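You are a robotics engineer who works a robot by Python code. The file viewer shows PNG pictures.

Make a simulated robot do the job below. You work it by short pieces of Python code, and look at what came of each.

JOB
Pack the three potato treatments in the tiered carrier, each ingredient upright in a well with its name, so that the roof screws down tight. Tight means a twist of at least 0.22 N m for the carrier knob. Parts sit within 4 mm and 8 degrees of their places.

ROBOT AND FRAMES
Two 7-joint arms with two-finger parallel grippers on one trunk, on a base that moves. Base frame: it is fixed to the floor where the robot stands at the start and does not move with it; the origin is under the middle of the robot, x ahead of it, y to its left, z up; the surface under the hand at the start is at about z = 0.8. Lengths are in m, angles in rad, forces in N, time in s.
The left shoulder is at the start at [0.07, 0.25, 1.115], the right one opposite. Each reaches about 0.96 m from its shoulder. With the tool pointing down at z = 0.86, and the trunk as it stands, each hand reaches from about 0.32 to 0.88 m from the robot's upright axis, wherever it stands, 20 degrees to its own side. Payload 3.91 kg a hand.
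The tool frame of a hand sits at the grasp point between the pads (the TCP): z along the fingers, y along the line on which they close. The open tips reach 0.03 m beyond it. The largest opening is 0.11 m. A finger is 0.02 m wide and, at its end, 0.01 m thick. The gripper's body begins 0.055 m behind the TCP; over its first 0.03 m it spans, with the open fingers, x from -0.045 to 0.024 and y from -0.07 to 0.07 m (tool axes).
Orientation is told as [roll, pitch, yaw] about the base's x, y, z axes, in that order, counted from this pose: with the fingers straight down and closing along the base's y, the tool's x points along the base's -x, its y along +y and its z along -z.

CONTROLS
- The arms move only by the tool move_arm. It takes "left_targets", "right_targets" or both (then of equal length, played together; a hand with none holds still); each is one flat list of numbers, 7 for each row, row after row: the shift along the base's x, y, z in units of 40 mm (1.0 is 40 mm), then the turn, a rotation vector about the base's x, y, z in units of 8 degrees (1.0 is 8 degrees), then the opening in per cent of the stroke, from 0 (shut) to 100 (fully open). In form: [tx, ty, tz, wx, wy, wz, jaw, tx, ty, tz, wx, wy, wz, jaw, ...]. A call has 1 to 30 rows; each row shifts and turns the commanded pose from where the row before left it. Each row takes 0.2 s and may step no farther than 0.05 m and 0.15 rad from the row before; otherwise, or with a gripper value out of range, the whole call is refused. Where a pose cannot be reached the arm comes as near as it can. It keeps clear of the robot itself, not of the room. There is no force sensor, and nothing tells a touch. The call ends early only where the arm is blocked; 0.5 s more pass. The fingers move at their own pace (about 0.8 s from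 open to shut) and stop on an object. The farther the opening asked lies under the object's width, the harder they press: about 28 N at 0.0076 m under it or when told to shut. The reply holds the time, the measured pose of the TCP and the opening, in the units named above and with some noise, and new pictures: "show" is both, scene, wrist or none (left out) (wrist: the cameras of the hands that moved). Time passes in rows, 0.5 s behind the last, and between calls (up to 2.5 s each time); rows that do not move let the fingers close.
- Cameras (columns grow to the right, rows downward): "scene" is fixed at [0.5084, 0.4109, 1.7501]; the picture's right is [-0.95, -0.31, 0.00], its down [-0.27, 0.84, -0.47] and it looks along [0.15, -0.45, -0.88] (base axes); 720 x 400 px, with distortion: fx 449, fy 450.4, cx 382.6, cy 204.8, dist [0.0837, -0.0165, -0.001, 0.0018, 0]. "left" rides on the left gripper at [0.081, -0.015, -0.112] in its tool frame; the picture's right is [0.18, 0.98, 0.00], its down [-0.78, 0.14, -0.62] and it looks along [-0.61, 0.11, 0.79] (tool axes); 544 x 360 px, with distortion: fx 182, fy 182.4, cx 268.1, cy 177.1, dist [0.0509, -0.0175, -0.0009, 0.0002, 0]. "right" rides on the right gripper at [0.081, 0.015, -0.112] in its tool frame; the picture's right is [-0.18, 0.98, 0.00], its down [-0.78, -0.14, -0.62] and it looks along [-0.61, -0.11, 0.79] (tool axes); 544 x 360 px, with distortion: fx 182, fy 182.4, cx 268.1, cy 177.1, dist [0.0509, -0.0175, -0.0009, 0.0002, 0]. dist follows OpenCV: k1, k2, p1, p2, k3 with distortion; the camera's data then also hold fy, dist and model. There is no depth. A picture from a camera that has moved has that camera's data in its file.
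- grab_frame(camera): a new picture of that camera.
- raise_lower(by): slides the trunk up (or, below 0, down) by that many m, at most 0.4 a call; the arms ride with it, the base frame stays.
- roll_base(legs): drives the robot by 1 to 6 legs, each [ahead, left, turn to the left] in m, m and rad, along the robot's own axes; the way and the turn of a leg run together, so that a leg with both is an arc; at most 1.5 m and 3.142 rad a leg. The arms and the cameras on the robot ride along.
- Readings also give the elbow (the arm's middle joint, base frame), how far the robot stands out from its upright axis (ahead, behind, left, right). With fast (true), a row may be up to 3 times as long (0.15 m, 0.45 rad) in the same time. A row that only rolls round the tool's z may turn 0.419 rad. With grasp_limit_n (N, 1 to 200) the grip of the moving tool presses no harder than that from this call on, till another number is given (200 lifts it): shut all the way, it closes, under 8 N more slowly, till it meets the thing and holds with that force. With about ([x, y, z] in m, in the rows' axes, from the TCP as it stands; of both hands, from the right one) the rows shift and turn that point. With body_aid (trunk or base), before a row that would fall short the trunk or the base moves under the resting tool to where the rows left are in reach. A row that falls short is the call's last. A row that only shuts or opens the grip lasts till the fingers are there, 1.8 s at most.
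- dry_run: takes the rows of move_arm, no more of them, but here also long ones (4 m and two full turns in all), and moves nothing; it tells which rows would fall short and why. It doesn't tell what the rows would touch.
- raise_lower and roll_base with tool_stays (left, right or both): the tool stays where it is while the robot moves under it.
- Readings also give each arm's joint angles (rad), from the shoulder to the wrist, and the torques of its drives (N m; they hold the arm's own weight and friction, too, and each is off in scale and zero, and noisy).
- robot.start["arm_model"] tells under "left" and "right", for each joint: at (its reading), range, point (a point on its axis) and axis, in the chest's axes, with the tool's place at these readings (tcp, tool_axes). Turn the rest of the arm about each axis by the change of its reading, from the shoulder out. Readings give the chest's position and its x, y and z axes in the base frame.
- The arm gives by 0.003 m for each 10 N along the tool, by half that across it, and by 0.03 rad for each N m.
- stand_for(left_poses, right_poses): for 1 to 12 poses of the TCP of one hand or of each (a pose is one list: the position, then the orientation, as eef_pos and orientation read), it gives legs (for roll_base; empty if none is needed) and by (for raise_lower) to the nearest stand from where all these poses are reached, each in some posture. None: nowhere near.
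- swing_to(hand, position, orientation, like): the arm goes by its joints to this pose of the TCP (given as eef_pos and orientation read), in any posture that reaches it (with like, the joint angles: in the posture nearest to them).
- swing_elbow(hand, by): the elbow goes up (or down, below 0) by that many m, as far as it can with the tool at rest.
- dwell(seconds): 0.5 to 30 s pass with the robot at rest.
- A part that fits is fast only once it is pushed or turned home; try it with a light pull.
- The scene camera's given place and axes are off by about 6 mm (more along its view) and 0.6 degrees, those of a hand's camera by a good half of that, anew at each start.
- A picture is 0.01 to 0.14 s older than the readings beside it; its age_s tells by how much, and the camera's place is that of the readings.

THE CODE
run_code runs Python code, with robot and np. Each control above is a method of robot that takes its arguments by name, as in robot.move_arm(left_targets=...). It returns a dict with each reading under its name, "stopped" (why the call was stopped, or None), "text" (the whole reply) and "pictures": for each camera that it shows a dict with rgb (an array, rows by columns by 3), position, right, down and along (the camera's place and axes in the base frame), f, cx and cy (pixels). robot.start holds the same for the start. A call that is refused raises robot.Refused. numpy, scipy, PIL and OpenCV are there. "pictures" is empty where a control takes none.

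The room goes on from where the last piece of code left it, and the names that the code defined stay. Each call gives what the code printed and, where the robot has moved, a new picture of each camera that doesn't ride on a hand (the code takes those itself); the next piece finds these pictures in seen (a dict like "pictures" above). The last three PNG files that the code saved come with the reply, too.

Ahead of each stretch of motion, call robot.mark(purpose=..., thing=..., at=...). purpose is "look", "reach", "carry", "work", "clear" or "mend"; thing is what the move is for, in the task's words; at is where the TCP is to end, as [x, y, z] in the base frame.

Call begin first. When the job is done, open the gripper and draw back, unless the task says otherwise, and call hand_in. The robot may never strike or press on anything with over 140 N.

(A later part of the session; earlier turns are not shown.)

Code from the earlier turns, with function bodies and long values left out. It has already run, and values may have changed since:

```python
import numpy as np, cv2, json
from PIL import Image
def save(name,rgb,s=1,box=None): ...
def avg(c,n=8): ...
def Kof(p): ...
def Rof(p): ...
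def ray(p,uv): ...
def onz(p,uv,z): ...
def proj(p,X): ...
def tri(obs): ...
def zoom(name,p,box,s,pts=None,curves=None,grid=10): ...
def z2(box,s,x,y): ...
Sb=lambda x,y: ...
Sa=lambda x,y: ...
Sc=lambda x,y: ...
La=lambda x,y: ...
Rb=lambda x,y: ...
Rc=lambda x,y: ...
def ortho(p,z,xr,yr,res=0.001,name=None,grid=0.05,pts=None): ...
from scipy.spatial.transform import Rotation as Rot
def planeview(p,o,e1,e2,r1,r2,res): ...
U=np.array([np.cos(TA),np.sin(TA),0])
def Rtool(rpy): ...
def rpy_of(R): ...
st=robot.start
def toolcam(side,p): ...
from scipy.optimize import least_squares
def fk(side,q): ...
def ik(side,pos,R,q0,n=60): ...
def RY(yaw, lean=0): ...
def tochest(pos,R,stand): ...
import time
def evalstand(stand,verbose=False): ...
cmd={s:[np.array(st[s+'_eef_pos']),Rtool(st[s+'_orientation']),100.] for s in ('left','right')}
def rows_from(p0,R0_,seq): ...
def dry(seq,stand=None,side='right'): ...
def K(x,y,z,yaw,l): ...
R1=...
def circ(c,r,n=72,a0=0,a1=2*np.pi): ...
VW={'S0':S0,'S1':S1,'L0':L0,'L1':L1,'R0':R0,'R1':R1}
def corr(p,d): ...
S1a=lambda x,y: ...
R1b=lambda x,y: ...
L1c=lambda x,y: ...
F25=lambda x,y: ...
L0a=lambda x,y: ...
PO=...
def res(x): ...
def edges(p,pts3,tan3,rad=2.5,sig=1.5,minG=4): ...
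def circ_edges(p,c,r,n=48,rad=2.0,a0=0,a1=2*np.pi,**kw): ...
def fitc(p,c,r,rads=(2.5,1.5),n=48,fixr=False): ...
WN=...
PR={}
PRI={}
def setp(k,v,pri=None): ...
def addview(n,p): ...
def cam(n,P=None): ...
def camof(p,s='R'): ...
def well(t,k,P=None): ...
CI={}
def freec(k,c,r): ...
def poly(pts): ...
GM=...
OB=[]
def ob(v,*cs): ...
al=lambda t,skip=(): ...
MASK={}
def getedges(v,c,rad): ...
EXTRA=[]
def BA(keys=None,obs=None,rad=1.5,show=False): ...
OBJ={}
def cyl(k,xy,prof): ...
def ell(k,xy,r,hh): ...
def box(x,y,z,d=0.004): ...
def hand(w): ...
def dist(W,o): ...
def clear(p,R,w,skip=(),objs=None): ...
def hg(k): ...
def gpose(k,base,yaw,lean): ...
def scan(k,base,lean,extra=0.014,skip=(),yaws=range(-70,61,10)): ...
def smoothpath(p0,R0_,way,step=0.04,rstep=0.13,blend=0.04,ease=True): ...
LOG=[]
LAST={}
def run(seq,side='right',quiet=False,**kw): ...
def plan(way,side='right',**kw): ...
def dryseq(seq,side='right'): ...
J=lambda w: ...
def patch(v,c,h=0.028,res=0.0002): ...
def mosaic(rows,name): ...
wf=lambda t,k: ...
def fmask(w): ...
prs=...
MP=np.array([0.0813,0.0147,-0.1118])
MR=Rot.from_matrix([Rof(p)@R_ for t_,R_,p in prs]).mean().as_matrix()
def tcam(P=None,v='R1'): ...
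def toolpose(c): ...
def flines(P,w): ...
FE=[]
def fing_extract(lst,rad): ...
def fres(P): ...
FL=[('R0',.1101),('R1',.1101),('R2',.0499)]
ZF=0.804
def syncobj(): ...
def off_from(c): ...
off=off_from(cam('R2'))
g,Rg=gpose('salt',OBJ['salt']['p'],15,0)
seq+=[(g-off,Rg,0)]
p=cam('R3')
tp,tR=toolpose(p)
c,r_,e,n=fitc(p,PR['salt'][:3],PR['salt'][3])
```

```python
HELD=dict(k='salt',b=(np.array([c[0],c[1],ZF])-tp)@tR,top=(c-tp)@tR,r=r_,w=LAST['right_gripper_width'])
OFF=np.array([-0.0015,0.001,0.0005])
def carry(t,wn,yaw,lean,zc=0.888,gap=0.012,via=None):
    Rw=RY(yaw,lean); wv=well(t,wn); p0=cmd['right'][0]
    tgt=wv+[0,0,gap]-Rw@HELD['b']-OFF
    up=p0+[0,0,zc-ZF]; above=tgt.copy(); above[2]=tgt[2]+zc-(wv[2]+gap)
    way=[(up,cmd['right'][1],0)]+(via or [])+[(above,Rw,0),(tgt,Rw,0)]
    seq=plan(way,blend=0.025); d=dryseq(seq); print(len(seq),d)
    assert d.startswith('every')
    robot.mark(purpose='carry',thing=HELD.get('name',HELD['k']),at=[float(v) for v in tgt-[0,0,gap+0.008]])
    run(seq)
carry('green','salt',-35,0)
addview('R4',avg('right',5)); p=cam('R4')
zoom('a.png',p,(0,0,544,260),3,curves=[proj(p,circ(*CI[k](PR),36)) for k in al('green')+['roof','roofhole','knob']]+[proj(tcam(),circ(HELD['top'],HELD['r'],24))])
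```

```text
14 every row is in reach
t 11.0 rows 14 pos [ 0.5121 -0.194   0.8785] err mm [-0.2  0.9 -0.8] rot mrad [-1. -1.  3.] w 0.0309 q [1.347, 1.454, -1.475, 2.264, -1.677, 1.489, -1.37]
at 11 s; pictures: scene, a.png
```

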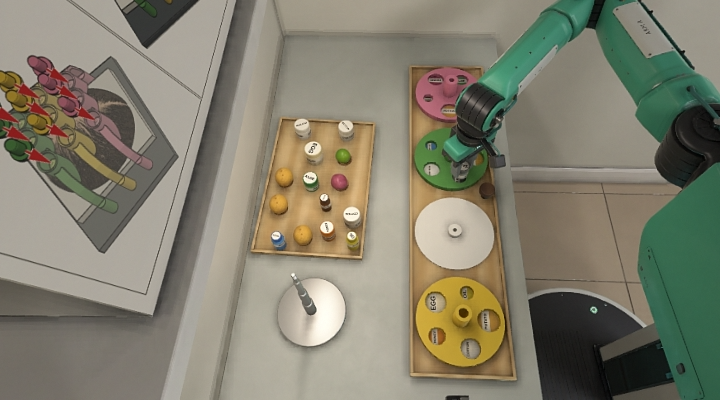

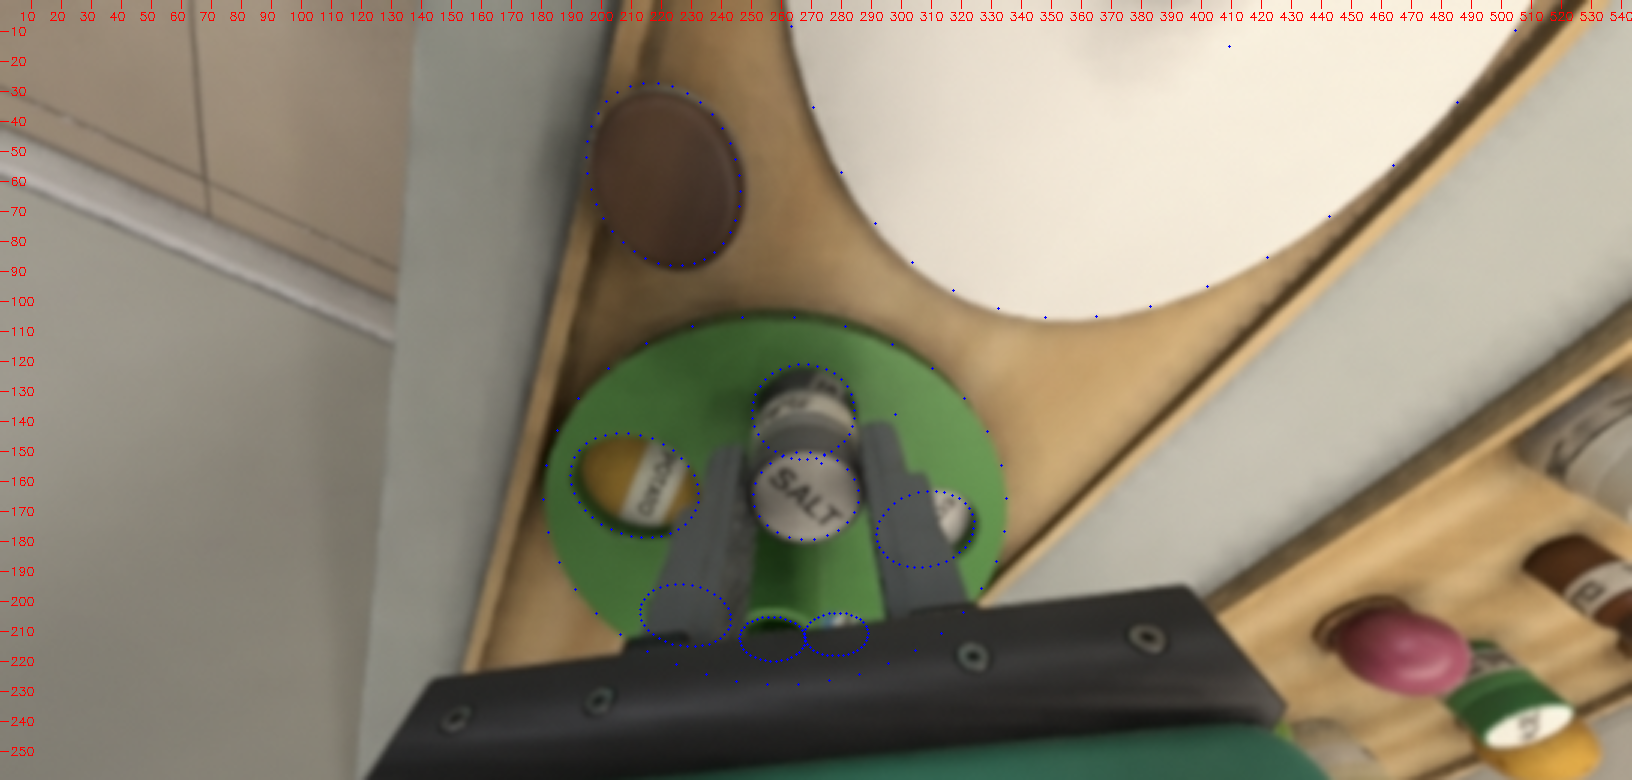

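```python
def heldmask(w,k,b):
    m=fmask(w); q=tcam(); o=OBJ[k]; up=cmd['right'][1].T@np.array([0,0,1.]); e1=np.cross(up,[0,1,0]); e1/=np.linalg.norm(e1); e2=np.cross(up,e1)
    a=np.linspace(0,2*np.pi,24); X=np.vstack([b+up*h+r*(np.outer(np.cos(a),e1)+np.outer(np.sin(a),e2)) for h0,h1,r in o['prof'] for h in (h0,h1)])
    mm=np.zeros_like(m); cv2.fillConvexPoly(mm,cv2.convexHull(np.round(proj(q,X)).astype(np.int32)),1)
    return m|cv2.dilate(mm,np.ones((5,5)))
MASK['R4']=heldmask(0.031,'salt',HELD['b'])
OB[:]=[o for o in OB if o not in [('R3','water')]]
ob('R4','rim_green','green_potato','green_salt','green_sugar','roof','aloe')
BA(keys=['vR4'],obs=[o for o in OB if o[0]=='R4'],rad=2.5)
BA(rad=1.5,show=True)
for k in ['S','L','R','fg','vR0','vR1','vR2','vR3','vR4','zt','zh','green','yellow','pink','plate','salt','roof','roofhole']: print(k,PR[k])
p=cam('R4'); tp,tR=toolpose(p); print('tool',tp,tp-cmd['right'][0])
print('bottom - well',tp+tR@HELD['b']-well('green','salt'))
# well depth from label parallax
def depthscan(t,k,va,vb):
    out=[]
    for d in np.arange(0.0,0.0161,0.001):
        c=well(t,k)-[0,0,d]; A,B=[cv2.GaussianBlur(cv2.cvtColor(patch(v,c,0.011,0.0004),cv2.COLOR_RGB2BGR)[...,0].astype(np.float32),(0,0),2) for v in (va,vb)]
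        out.append(np.corrcoef(A.ravel(),B.ravel())[0,1])
    return np.round(out,2)
for a in [('green','potato','R4','S0'),('green','potato','R4','R0'),('green','potato','R0','S0'),('yellow','egg','R0','L1'),('yellow','honey','R1','L1'),('yellow','potato','R1','S1')]:
    d=depthscan(*a); print(a,d.argmax(),d.max())
p3=cam('R3')
zoom('a.png',p,(170,95,345,225),8,curves=[proj(p,circ(*CI[k](PR),36)) for k in al('green')]+[proj(p,circ(np.r_[PR['green'][:2],0.804],.09,90))])
```

```text
median px 0.225
median px 0.172
[('R0', 'green_potato', 0.43), ('R1', 'yellow_potato', 0.44)]
S [0.0032 0.0043 0.0022 0.0005 0.0025 0.0023]
L [-0.0011  0.0012  0.0022 -0.0043  0.002  -0.0019]
R [-0.0008 -0.0014  0.0016  0.0001 -0.0042  0.0001]
fg [0.0094 0.0093 0.0293 0.0006]
vR0 [-0.0003  0.0003  0.0001  0.0007  0.001  -0.0009]
vR1 [ 0.0003 -0.0001  0.     -0.0004 -0.0015  0.0012]
vR2 [-0.0002  0.0003  0.0002  0.0005  0.0003  0.0015]
vR3 [-0.0001 -0.0004  0.0001 -0.0005  0.0003 -0.0006]
vR4 [ 0.     -0.0002 -0.0006 -0.0003 -0.0001 -0.0006]
zt [0.8179]
zh [0.8665]
green [ 0.5454 -0.2432  3.4321]
yellow [0.4297 0.1403 3.4355]
pink [ 0.6013 -0.4419  1.8598]
plate [0.7275 0.2181 0.8083 0.0711]
salt [0.8343 0.0084 0.8416 0.0141]
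roof [ 0.4875 -0.0514  0.8091  0.0901]
roofhole [ 0.4875 -0.0512  0.8211  0.0036]
tool [ 0.5112 -0.1934  0.8795] [-0.0011  0.0015  0.0002]
bottom - well [-0.0002  0.0006  0.012 ]
('green', 'potato', 'R4', 'S0') 7 0.95
('green', 'potato', 'R4', 'R0') 10 0.96
('green', 'potato', 'R0', 'S0') 9 0.93
('yellow', 'egg', 'R0', 'L1') 9 0.88
('yellow', 'honey', 'R1', 'L1') 7 0.96
('yellow', 'potato', 'R1', 'S1') 7 0.95
at 11 s; pictures: a.png
```

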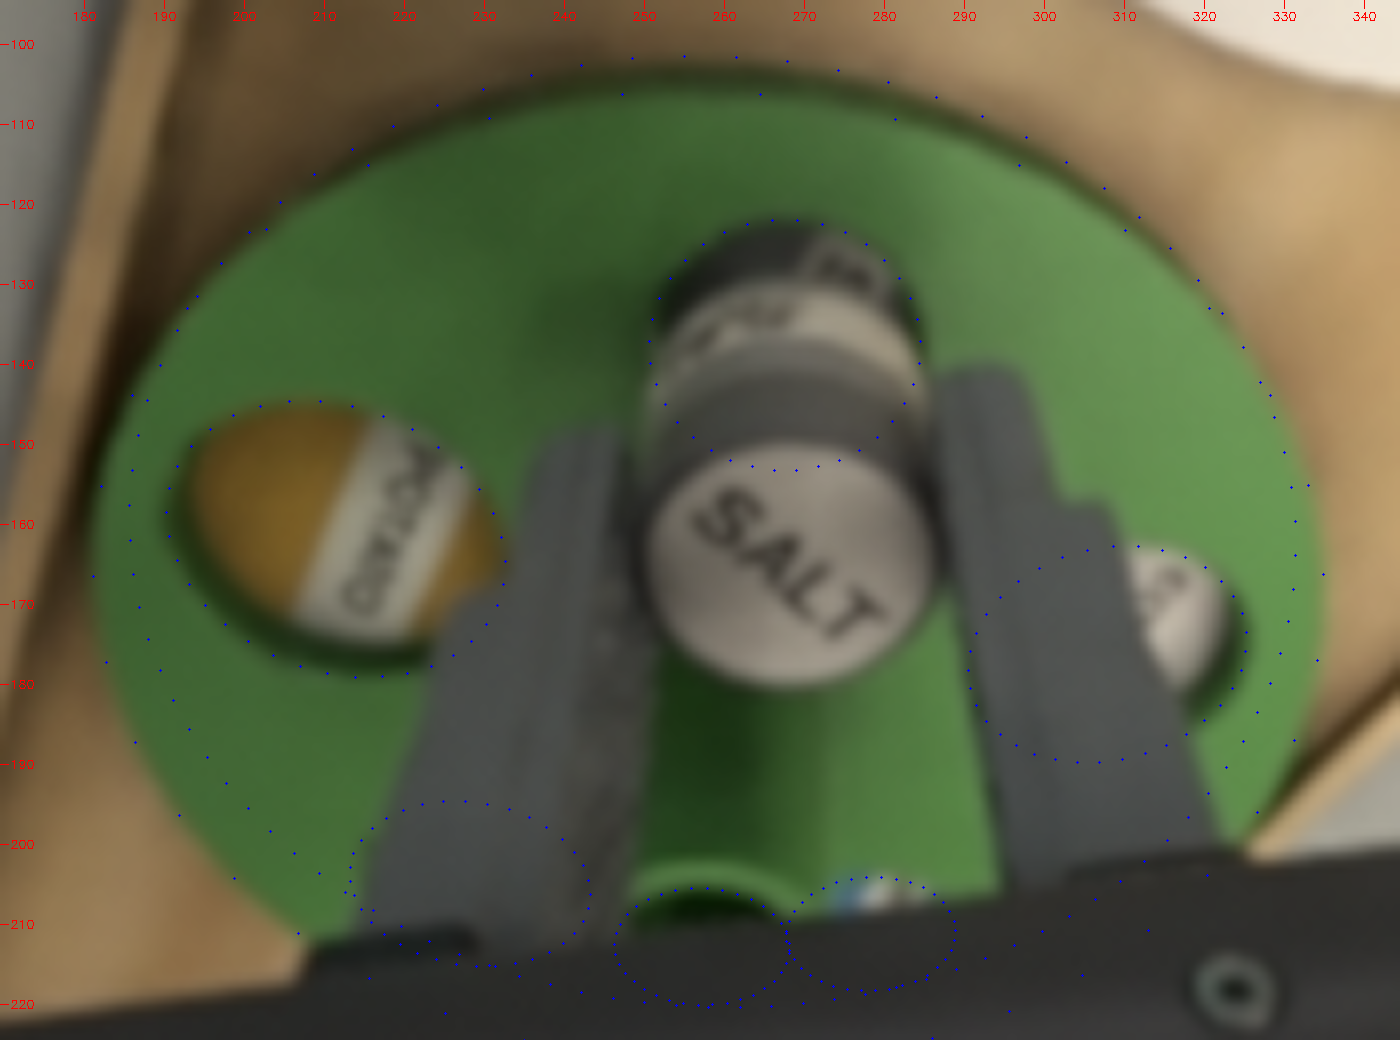

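```python
ZF=0.806; ZW=0.810; syncobj()
HELD['b']=HELD['b']-[0,0,0.002]
NV=[4]
def shot(obs,mask,n=4,rad=2.5):
    NV[0]+=1; v='R%d'%NV[0]; addview(v,avg('right',n)); MASK[v]=mask
    o=[(v,c) for c in obs]
    BA(keys=['v'+v],obs=o,rad=rad); BA(keys=['v'+v],obs=o,rad=1.5)
    return v,o
def lower(t,wn,v,dz=0.0):
    tp,tR=toolpose(cam(v)); wv=well(t,wn); wv[2]=ZW+dz
    d=wv-(tp+tR@HELD['b']); p0,Rc0,_=cmd['right']; print('shift',d)
    seq=[(p0+d*[1,1,0.35],Rc0,0),(p0+d*[1,1,0.75],Rc0,0),(p0+d,Rc0,0)]
    run(seq)
def topcheck(v):
    p=cam(v); tp,tR=toolpose(p); T=tp+tR@HELD['top']
    c,r_,e,n=fitc(p,T,HELD['r'],fixr=True); print('top moved in hand (mm, if level)',np.round((c-T)*1000,1),'fit',round(e,2),'bottom at',tp+tR@HELD['b'])
    return c
lower('green','salt','R4')
v,o=shot(['rim_green','green_potato','green_sugar','roof','aloe'],heldmask(0.031,'salt',HELD['b']))
topcheck(v); print(well('green','salt')); p=cam(v)
zoom('a.png',p,(150,85,365,235),6,curves=[proj(p,circ(*CI[k](PR),36)) for k in al('green')])
print(LOG[-2][7],LOG[-1][7])
```

```text
shift [ 0.0002 -0.0006 -0.0219]
t 12.1 rows 3 pos [ 0.5122 -0.1942  0.8578] err mm [-0.3  1.3  0.4] rot mrad [-1. -1.  3.] w 0.0309 q [1.307, 1.447, -1.497, 2.251, -1.719, 1.443, -1.368]
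median px 0.218
median px 0.236
top moved in hand (mm, if level) [ 0.1 -0.1  0. ] fit 0.11 bottom at [ 0.5125 -0.1946  0.8104]
[ 0.5119 -0.1947  0.8179]
[10.15, 1.45, 5.2, 0.92, -0.1, -0.23, 0.12] [9.98, 2.09, 5.29, 1.39, -0.1, -0.28, 0.17]
at 12 s; pictures: scene, a.png
```

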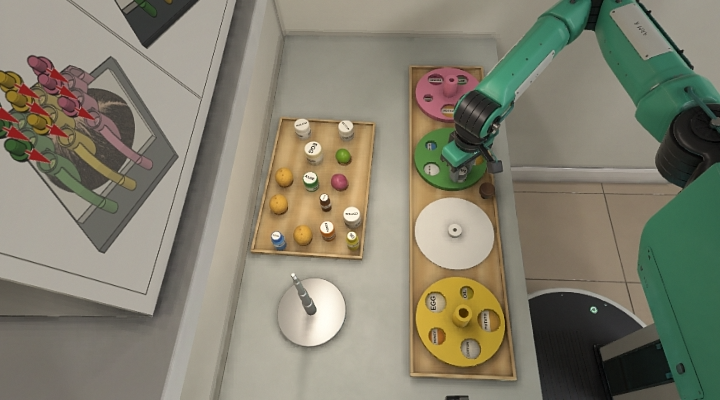

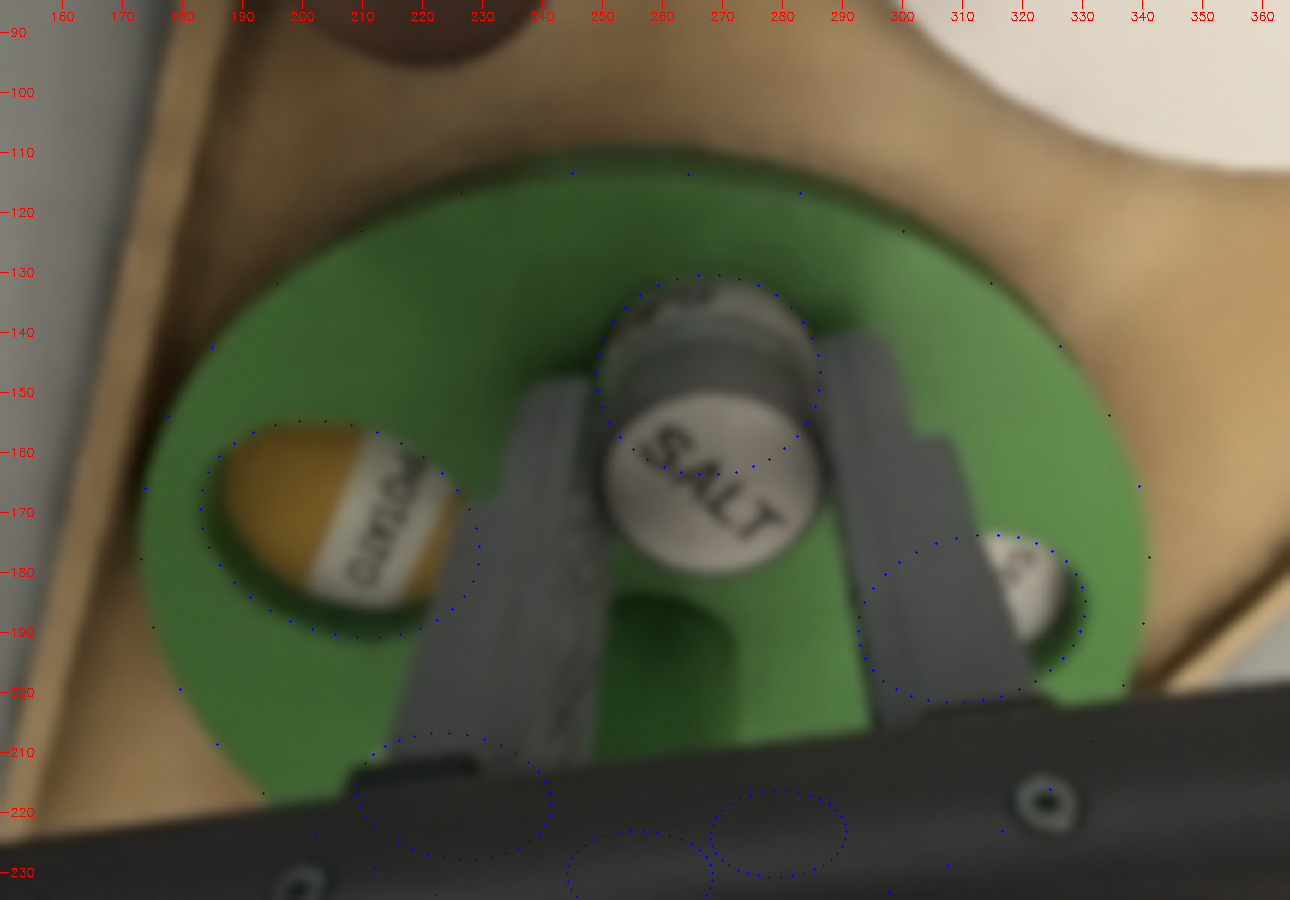

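```python
OBJ['salt']['prof']=[(0,.036,.016)]
TOPC={'salt','honey','brown','aloe','water','egg','jarA','jarB','cotton','oil'}
NAME={'pot1':'potato','pot2':'potato','pot3':'potato','jarA':'cotton','jarB':'cotton','brown':'clove'}
def release(t,wn,extra=0.013):
    k=HELD['k']; p0,Rc0,_=cmd['right']
    robot.mark(purpose='clear',thing=NAME.get(k,k),at=[float(v) for v in p0])
    run([(p0,Rc0,J(HELD['w']+extra))],quiet=True)
    wv=well(t,wn); OBJ[k]['p']=np.array([wv[0],wv[1],ZW]); OBJ[k]['placed']=(t,wn)
    if k in TOPC:
        TOPC.discard(k); CI['in_'+k]=lambda P,k=k,t=t,wn=wn:(np.r_[well(t,wn,P)[:2],P[k][2]+0.004],P[k][3])
GR={}
def reach(k,yaw,lean,extra=0.016,zc=0.885,hz=0.048,via=None):
    g,Rg=gpose(k,OBJ[k]['p'],yaw,lean); w=2*OBJ[k]['r']+extra
    print('clearance',clear(g,Rg,w,(k,)),clear(g+[0,0,hz],Rg,w,(k,)))
    p0,Rc0,j0=cmd['right']; hov=g+[0,0,hz]-OFF
    up=p0.copy(); up[2]=zc+0.035; ab=hov.copy(); ab[2]=max(zc+0.035,hov[2]+0.012)
    way=[(up,Rc0,j0)]+(via or [])+[(ab-0.015*U,Rg,J(w)),(hov,Rg,J(w))]
    seq=plan(way,blend=0.025)
    seq=[(p,R,j if (i>1 and (p[2]>zc+0.025 or i>4)) else j0) for i,(p,R,j) in enumerate(seq)]
    d=dryseq(seq); print(len(seq),d); assert d.startswith('every')
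    robot.mark(purpose='reach',thing=NAME.get(k,k),at=[float(v) for v in g])
    run(seq); GR.update(k=k,yaw=yaw,lean=lean,w=w)
def visible(p,cs,m):
    out=[]
    for c in cs:
        cc,r=CI[c](PR); d=(cc-p['position'])@Rof(p).T
        if d[2]<0.03 or np.hypot(d[0],d[1])/d[2]>1.7: continue
        uv=proj(p,circ(cc,r,24)); ok=(uv[:,0]>4)&(uv[:,0]<539)&(uv[:,1]>4)&(uv[:,1]<355)
        if ok.sum()<6: continue
        if (m[uv[ok,1].astype(int),uv[ok,0].astype(int)]==0).sum()>=(14 if r<0.05 else 4): out.append(c)
    return out
def lookpick(name='a.png'):
    m=fmask(LAST['right_gripper_width']); p=camof(robot.grab_frame(camera='right')['pictures']['right'])
    v,o=shot(visible(p,sorted(TOPC)+['plate'],m),m); p=cam(v); GR['v']=v; GR['o']=o
    print(v,[c for _,c in o],PR['v'+v],'off',off_from(p))
    k=GR['k']; cv=[proj(p,circ(*CI[c](PR),24)) for _,c in o]
    if k in TOPC:
        c,r_,e,n=fitc(p,PR[k][:3],PR[k][3]); print(k,'seen - map',np.round((c-PR[k][:3])*1000,1),r_,e); OBJ[k]['p'][:2]=c[:2]
    zoom(name,p,(40,0,500,240),3,curves=cv)
    return p
release('green','salt')
reach('water',18,10)
p=lookpick()
```

```text
clearance (np.float64(19.5), 'pot3') (np.float64(32.9), 'pot3')
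14 every row is in reach
t 15.9 rows 14 pos [0.8471 0.1037 0.8999] err mm [-2.4  4.2 -1.3] rot mrad [-2. -1.  0.] w 0.0434 q [1.501, 0.379, -1.489, 0.859, -1.745, 1.415, -2.621]
median px 0.267
median px 0.201
R6 ['aloe', 'brown', 'water', 'plate'] [-0.0003 -0.0005 -0.0003 -0.0002  0.0013  0.0005] off [-0.0025  0.0029 -0.0005]
water seen - map [-0.3  0.   0. ] 0.008901113456936602 0.09132050398621885
at 16 s; pictures: scene, a.png
```

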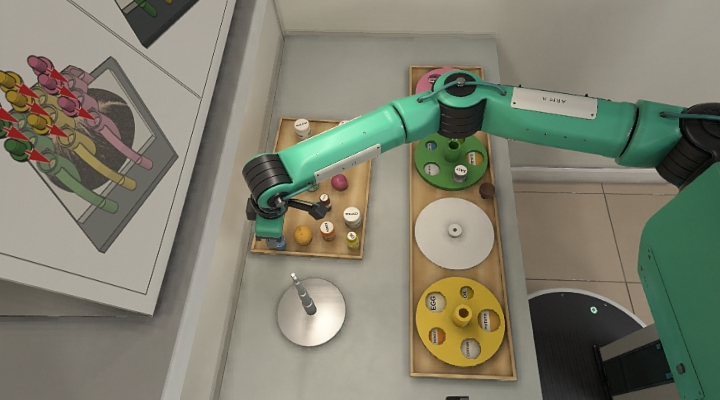

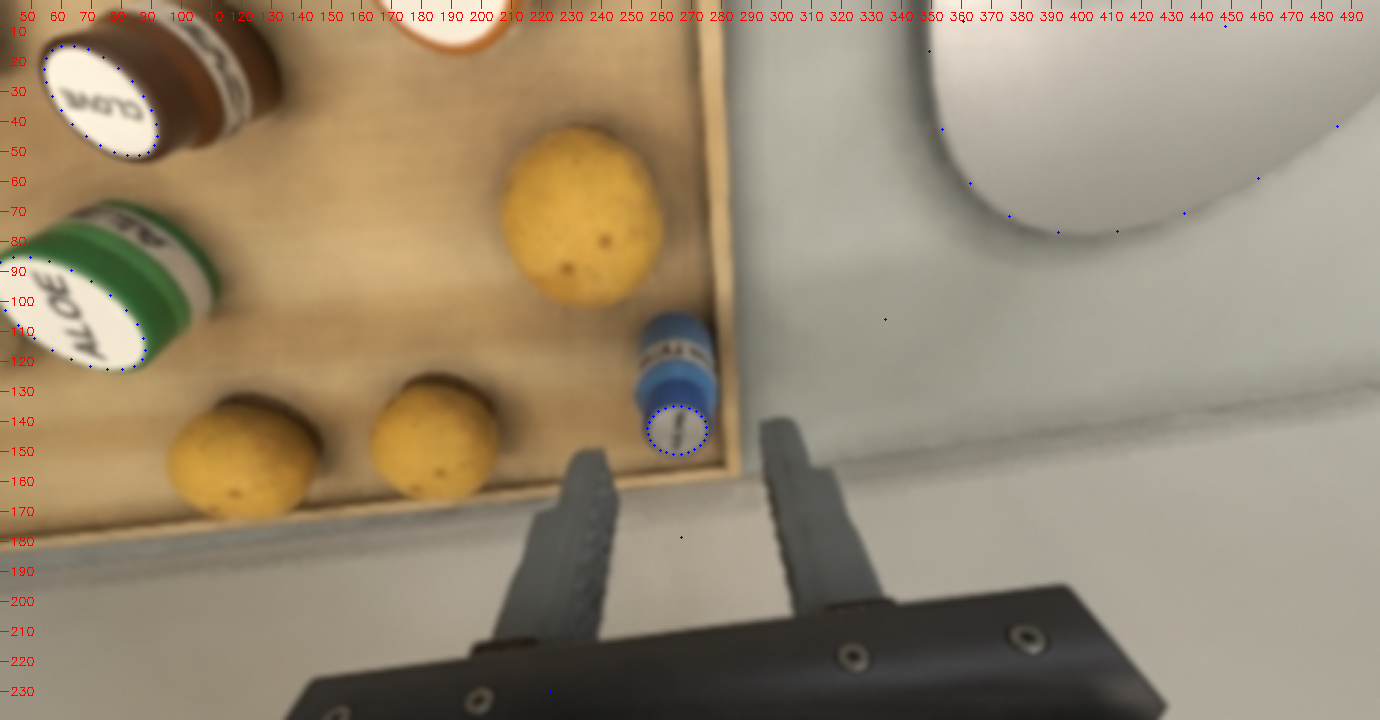

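```python
rim,e=tri([(cam('S0'),Sa(97,1163)),(cam('R6'),(283.7,155.8)),(cam('R2'),(351.5,181.3))]); print(rim,e)
def grasp(limit=12,dz=0.0):
    k=GR['k']; off=off_from(cam(GR['v'])); g,Rg=gpose(k,OBJ[k]['p'],GR['yaw'],GR['lean']); g=g+[0,0,dz]
    p0=cmd['right'][0]; d=g-off-p0; j=J(GR['w'])
    seq=[(p0+d*[.8,.8,.25],Rg,j),(p0+d*[1,1,.6],Rg,j),(p0+d*[1,1,.88],Rg,j),(p0+d,Rg,j),(p0+d,Rg,0)]
    run(seq,grasp_limit_n=limit); w=LAST['right_gripper_width']
    assert abs(w-2*OBJ[k]['r'])<0.006,w
    b0=(OBJ[k]['p']-g)@Rg; m=heldmask(w,k,b0)
    p=camof(robot.grab_frame(camera='right')['pictures']['right'])
    v,o=shot(visible(p,sorted(TOPC-{k})+['plate'],m),m); p=cam(v); tp,tR=toolpose(p)
    HELD.clear(); HELD.update(k=k,w=w,name=NAME.get(k,k),v=v)
    if k in TOPC:
        c,r_,e,n=fitc(p,np.r_[OBJ[k]['p'][:2],PR[k][2]],PR[k][3]); HELD.update(top=(c-tp)@tR,r=r_); xy=c[:2]
        print('moved by grip',np.round((c[:2]-OBJ[k]['p'][:2])*1000,1),'fit',round(e,2))
    else: xy=OBJ[k]['p'][:2]
    b=(np.r_[xy,ZF]-tp)@tR; print(v,[c for _,c in o],'bottom in tool',b,'planned',b0)
    if k not in TOPC: b[1]=0
    HELD['b']=b
    return p
def tiercirc(t):
    full={o['placed'][1] for o in OBJ.values() if o.get('placed') and o['placed'][0]==t}
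    return ['rim_'+t,'bore_'+t]+[t+'_'+k for k in WN[t] if k not in full]+['in_'+k for k,o in OBJ.items() if o.get('placed') and o['placed'][0]==t and 'in_'+k in CI]
def placedmask(p):
    m=np.zeros((360,544),np.uint8)
    for k,o in OBJ.items():
        if k==HELD.get('k'): continue
        if o.get('placed') or k.startswith('tier_'):
            prof=o['prof'][1:] if k.startswith('tier_') else o['prof']
            X=np.vstack([circ(o['p']+[0,0,max(h,0.008)],r,20) for h0,h1,r in prof for h in (h0,h1)])
            c=(X-p['position'])@Rof(p).T
            if c[:,2].min()<0.02 or (np.hypot(c[:,0],c[:,1])/c[:,2]).max()>2.2: continue
            cv2.fillConvexPoly(m,cv2.convexHull(np.round(proj(p,X)).astype(np.int32)),1)
    return cv2.dilate(m,np.ones((3,3)))
def lookplace(t,wn,name='a.png',extra=('roof',)):
    p=camof(robot.grab_frame(camera='right')['pictures']['right'])
    m=heldmask(HELD['w'],HELD['k'],HELD['b'])|placedmask(p)
    cs=[c for c in tiercirc(t) if not c.startswith(('in_','bore'))]+list(extra)
    v,o=shot([c for c in cs if getattr(CI[c],'x',1)],m); p=cam(v); tp,tR=toolpose(p)
    print(v,PR['v'+v],'off',off_from(p),'bottom - well',tp+tR@HELD['b']-well(t,wn))
    cv=[proj(p,circ(*CI[c](PR),36)) for c in tiercirc(t)]
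    if 'top' in HELD: c=topcheck(v); cv.append(proj(p,circ(c,HELD['r'],24)))
    zoom(name,p,(140,60,400,235),5,curves=cv); GR['vp']=v; GR['op']=o
    return v
assert rim[2]<0.819
grasp()
b=well('green','water'); b[2]=ZW; print(scan('water',b,10,0.013,yaws=range(-30,31,10)))
carry('green','water',0,10)
v=lookplace('green','water')
```

```text
[0.9047 0.1346 0.8105] [array([0.3, 0.2]), array([0.2, 0.1]), array([-0.4,  0.5])]
t 19.2 rows 5 pos [0.8476 0.099  0.8543] err mm [-2.6  1.4  0.1] rot mrad [-5.  2. -4.] w 0.0258 q [1.442, 0.374, -1.503, 0.836, -1.761, 1.354, -2.632]
median px 0.113
median px 0.126
moved by grip [ 1.7 -0.7] fit 0.18
R7 ['aloe', 'brown'] bottom in tool [0.0026 0.0001 0.0488] planned [0.0045 0.     0.0476]
-30:5tie -20:5tie -10:5tie 0:5tie 10:5tie 20:5tie 30:5tie
16 every row is in reach
t 23.4 rows 16 pos [ 0.5927 -0.2619  0.8775] err mm [-3.9  1.9 -0.4] rot mrad [2. 1. 1.] w 0.0258 q [1.337, 1.532, -1.478, 2.082, -1.787, 1.344, -2.215]
median px 0.464
median px 0.38
R8 [ 0.0002 -0.0004  0.0008 -0.0002 -0.0004 -0.0001] off [-0.0022  0.0017 -0.0001] bottom - well [-0.0009  0.0008  0.0113]
top moved in hand (mm, if level) [-0.6  0.7  0. ] fit 0.48 bottom at [ 0.6002 -0.262   0.8292]
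at 23 s; pictures: scene, a.png
```

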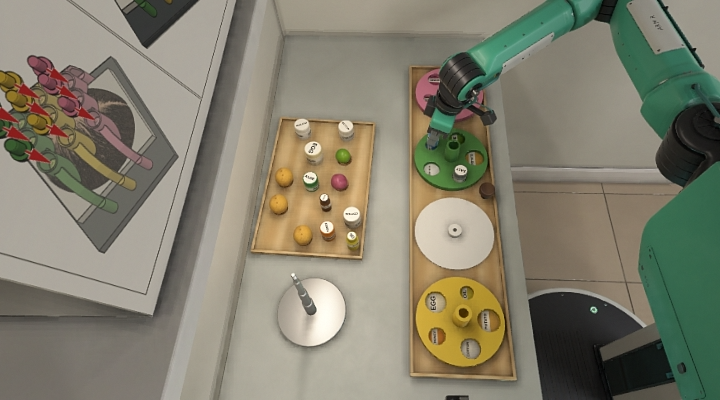

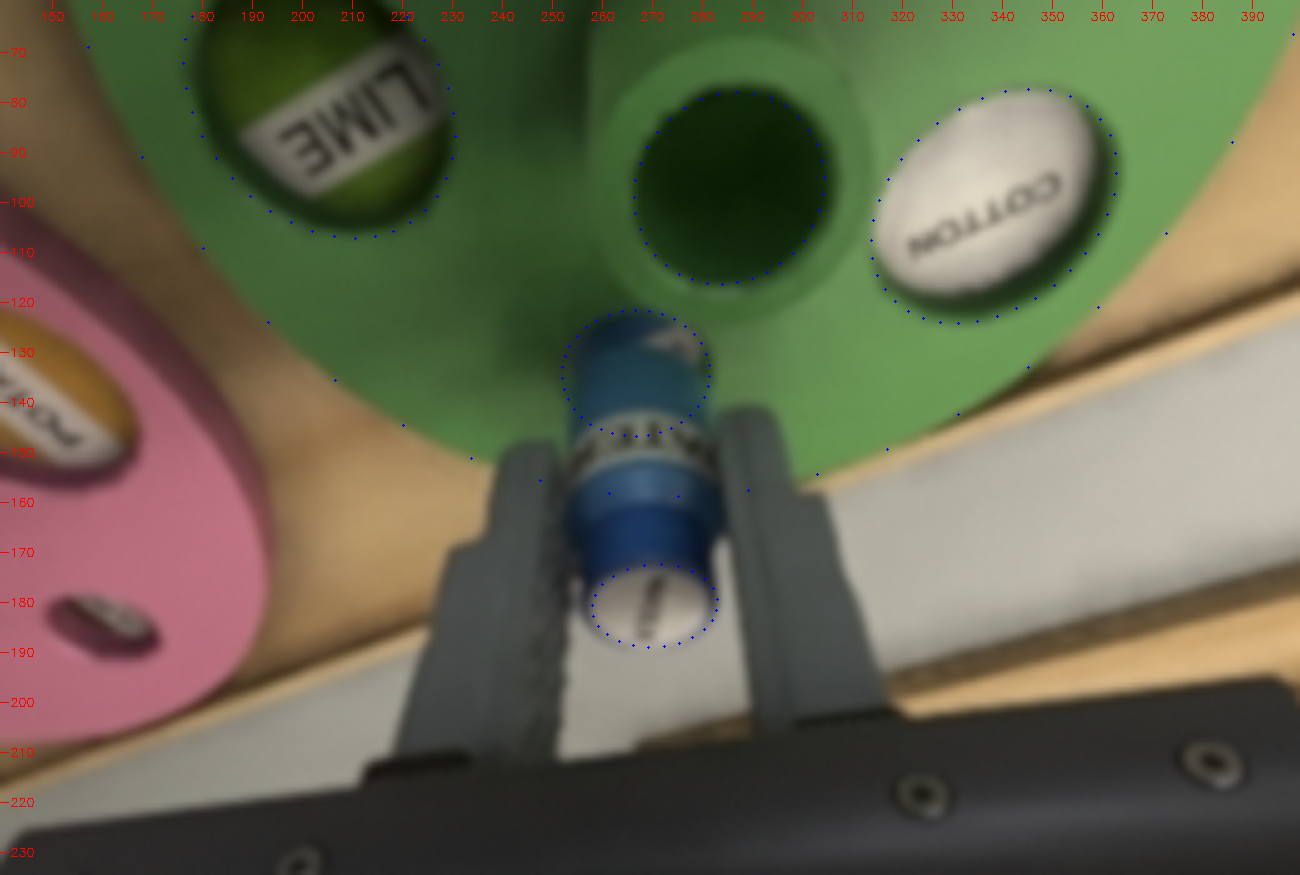

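```python
PR['wr_sugar'][:]=0.0204
ob('R6','aloe','brown','water','plate'); ob('R7','aloe','brown'); ob('R5','rim_green','green_potato','green_sugar','roof','aloe')
ob('R8','rim_green','green_lime','green_sugar','green_water','green_potato','rim_pink','pink_potato','pink_brown')
MASK['R8b']=heldmask(HELD['w'],'water',HELD['b'])
_ge=getedges
def getedges(v,c,rad):
    if c.startswith(('bore','in_')) and v in MASK:
        old=MASK[v]; MASK[v]=MASK.get(v+'b',old)
        try: return _ge(v,c,rad)
        finally: MASK[v]=old
    return _ge(v,c,rad)
ob('R8','bore_green')
t=time.time(); BA(rad=2.0); BA(rad=1.5,show=True); print(time.time()-t)
for k in ['S','L','R','fg','vR6','vR7','vR8','zt','zh','Rw','green','yellow','pink','plate','water','brown','aloe','wr_water','wr_sugar','wr_lime','wr_potato','bore_green']: print(k,PR[k])
def outline(p,base,k,hs=None):
    return [proj(p,circ(np.array(base)+[0,0,h],r,30)) for h0,h1,r in OBJ[k]['prof'] for h in (h0,h1)]
OBJ['water']['prof']=[(0,.038,.0132),(.038,PR['water'][2]-ZF,.0098)]
p=cam('R7'); tp,tR=toolpose(p); print(tp,tp-LOG[-2][1]); b=(np.r_[PR['water'][:2],ZF]-tp)@tR; print('b from map',b)
zoom('a.png',p,(220,110,320,200),10,curves=outline(p,np.r_[PR['water'][:2],ZF],'water'))
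p=cam('R6'); zoom('b.png',p,(220,80,320,170),10,curves=outline(p,np.r_[PR['water'][:2],ZF],'water'))
p=cam('R8'); tp,tR=toolpose(p); zoom('c.png',p,(220,110,320,200),10,curves=outline(p,tp+tR@b,'water')+[proj(p,circ(*CI['green_water'](PR),36))])
print(tp+tR@b-well('green','water'))
```

```text
median px 0.179
median px 0.185
[('S0', 'honey', 0.42), ('R0', 'bore_green', 0.48), ('R0', 'green_lime', 0.41), ('R1', 'yellow_potato', 0.41), ('R4', 'green_potato', 0.41), ('R8', 'green_sugar', 0.41), ('R8', 'pink_potato', 0.48)]
76.2589282989502
S [0.0034 0.0039 0.0022 0.0006 0.0026 0.0025]
L [-0.0013  0.0011  0.0018 -0.0039  0.0018 -0.0017]
R [-0.0008 -0.0014  0.0014  0.0003 -0.0045 -0.0002]
fg [0.0094 0.0093 0.0293 0.0007]
vR6 [-0.0005 -0.0003 -0.0004 -0.0002  0.0011  0.0003]
vR7 [ 0.0003 -0.0001  0.0001 -0.     -0.0004 -0.    ]
vR8 [-0.     -0.      0.0008 -0.0003 -0.0004 -0.0014]
zt [0.8185]
zh [0.867]
Rw [0.059]
green [ 0.5454 -0.243   3.433 ]
yellow [0.4296 0.1402 3.4358]
pink [ 0.6012 -0.4416  1.8631]
plate [0.7273 0.2179 0.8089 0.0712]
water [0.8514 0.1016 0.8576 0.0091]
brown [ 0.7889 -0.019   0.8562  0.0087]
aloe [ 0.8443 -0.0639  0.8443  0.0157]
wr_water [0.0148]
wr_sugar [0.0203]
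wr_lime [0.0191]
wr_potato [0.0228]
bore_green [0.0115]
[0.8477 0.099  0.8547] [-0.0025  0.0014  0.0005]
b from map [0.004  0.0015 0.0487]
[-0.0021  0.0018  0.0108]
at 23 s; pictures: a.png, b.png, c.png
```

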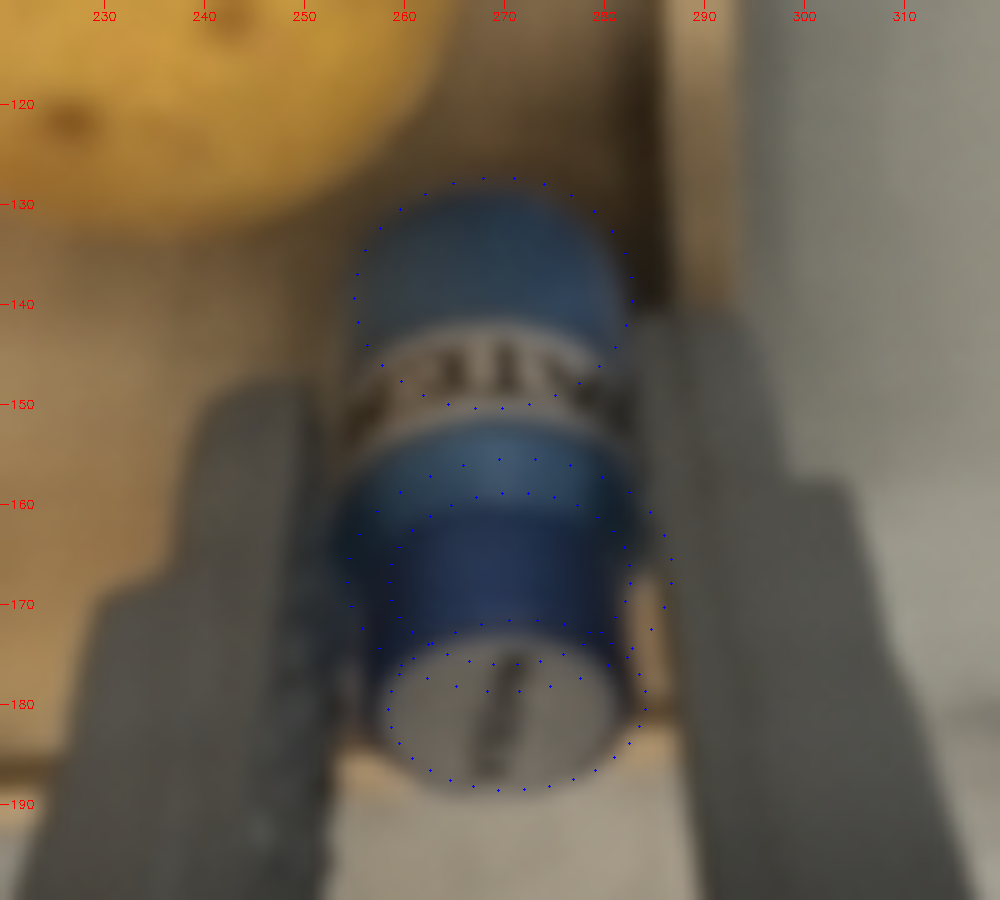

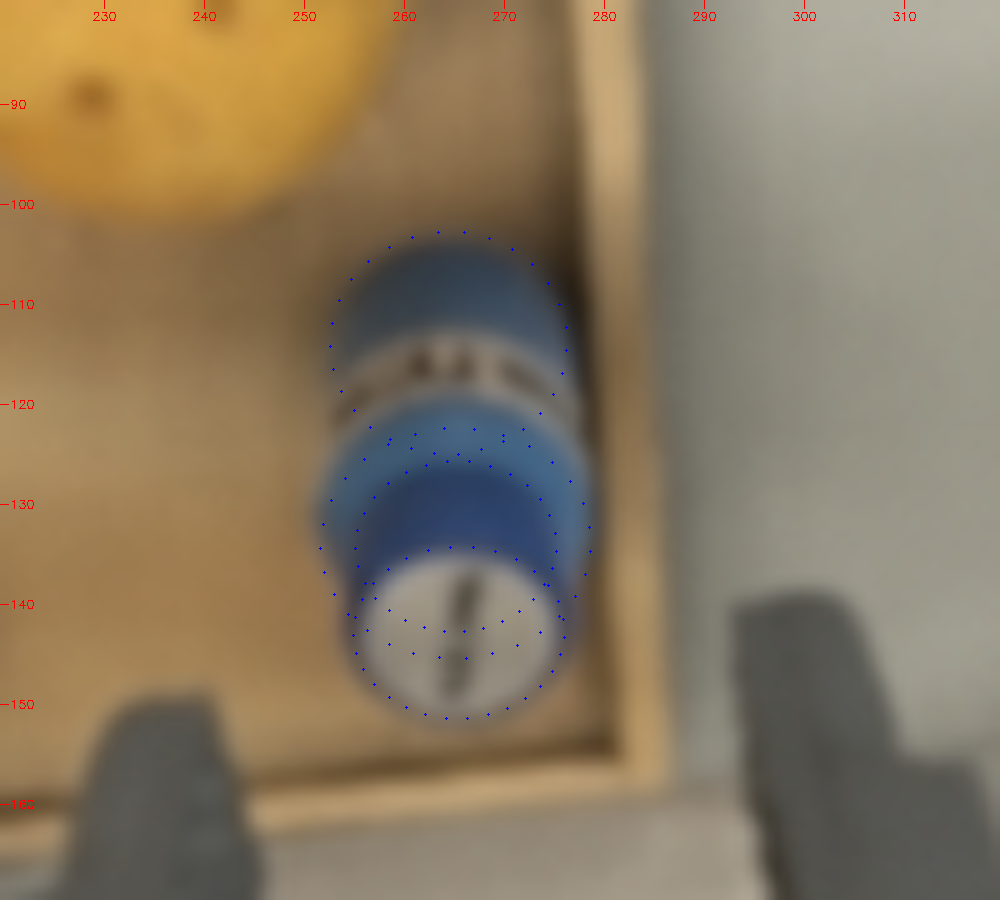

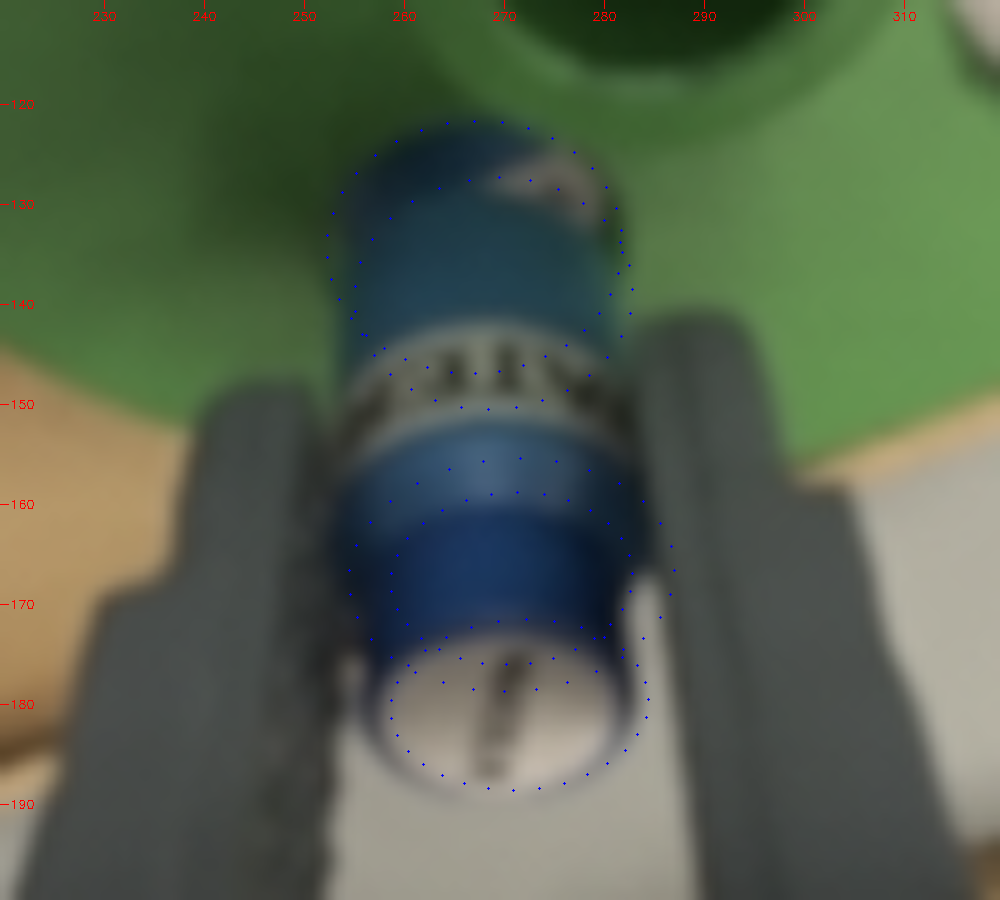

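```python
HELD['b']=np.array([0.003,0.0,0.0486])
def seat(t,wn,name='b.png',dz=0.0):
    lower(t,wn,GR['vp'],dz)
    return lookplace(t,wn,name)
v=seat('green','water')
def limb(p,c,r,hh,n=40):
    S=np.array([r,r,hh]); d=(p['position']-c)/S; D=np.linalg.norm(d); d/=D
    e1=np.cross(d,[0,0,1.]); e1/=np.linalg.norm(e1); e2=np.cross(d,e1); a=np.linspace(0,2*np.pi,n,endpoint=False); q=np.sqrt(1-1/D**2)
    X=c+S*(d/D+q*(np.outer(np.cos(a),e1)+np.outer(np.sin(a),e2))); T=S*(np.outer(-np.sin(a),e1)+np.outer(np.cos(a),e2))
    return X,T/np.linalg.norm(T,axis=1,keepdims=True)
def fitell(views,x0,free=(0,1,2,3,4),rads=(3,2,1.5),masks=None):
    x=np.array(x0,float); free=list(free)
    for rad in rads:
        E=[]
        for v in views:
            p=cam(v); X,T=limb(p,x[:3],x[3],x[4]); e,k=edges(p,X,T,rad)
            m=(masks or {}).get(v,MASK.get(v,GM.get(v[0])))
            if m is not None and len(k): ok=m[np.round(e[:,1]).astype(int),np.round(e[:,0]).astype(int)]==0; e=e[ok];k=k[ok]
            if len(k)<4: continue
            t=proj(p,X[k]+1e-4*T[k])-proj(p,X[k]); t/=np.linalg.norm(t,axis=1,keepdims=True); E.append((p,k,e,np.c_[-t[:,1],t[:,0]]))
        def f(y):
            z=x.copy(); z[free]=y
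            return np.concatenate([((proj(p,limb(p,z[:3],z[3],z[4])[0][k])-e)*n).sum(1) for p,k,e,n in E])
        s=least_squares(f,x[free],loss='cauchy',f_scale=0.4,x_scale=0.001); x[free]=s.x
    return x,np.median(np.abs(s.fun))
EL={}
tiles=[]
for k,vs in {'pot3':['S0','R2','R3','R6','R7','L1'],'pot2':['S0','R2','R6','R7','L1'],'pot1':['S0','R6','R7','L1'],'lime':['S0','R2','L0'],'onion':['S0','R2','R3','R4']}.items():
    X,_=tri([(cam(v),u) for v,u in PO[k]])
    EL[k],e=fitell(vs,np.r_[X,OBJ[k]['r'],OBJ[k]['r']]); print(k,EL[k],e)
    row=[]
    for v in vs:
        p=cam(v); L_=proj(p,limb(p,EL[k][:3],*EL[k][3:])[0]); c=L_.mean(0); h=np.abs(L_-c).max()*1.35; s=120/h
        M=np.array([[s,0,120-s*c[0]],[0,s,120-s*c[1]]]); im=cv2.warpAffine(p['rgb'],M,(240,240),flags=cv2.INTER_CUBIC)
        for u in L_: cv2.circle(im,tuple(np.round(M@np.r_[u,1]).astype(int).tolist()),1,(0,0,255),-1)
        row.append(im)
    tiles.append(row)
mosaic(tiles,'c.png')
```

```text
shift [ 0.0012 -0.0003 -0.0197]
t 24.4 rows 3 pos [ 0.5946 -0.264   0.8596] err mm [-3.2  0.1  1.4] rot mrad [-0.  1.  1.] w 0.0258 q [1.306, 1.525, -1.497, 2.068, -1.815, 1.3, -2.211]
median px 0.278
median px 0.28
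R9 [-0.0003  0.0003  0.0006 -0.0001 -0.0008  0.0004] off [-0.0019  0.0009  0.0009] bottom - well [ 0.0002 -0.0008 -0.0078]
top moved in hand (mm, if level) [-0.3  0.4  0. ] fit 0.48 bottom at [ 0.6013 -0.2633  0.8107]
pot3 [0.8085 0.0704 0.8262 0.0216 0.0217] 0.39784896697826766
pot2 [0.8926 0.0155 0.8261 0.0218 0.0219] 0.304445859291845
pot1 [ 0.9119 -0.0571  0.8252  0.0214  0.0229] 0.2800104721296315
lime [ 0.8    -0.1596  0.8226  0.0179  0.019 ] 0.1630505294587127
onion [ 0.7817 -0.0857  0.8234  0.0194  0.0204] 0.37998593532712255
at 24 s; pictures: scene, b.png, c.png
```

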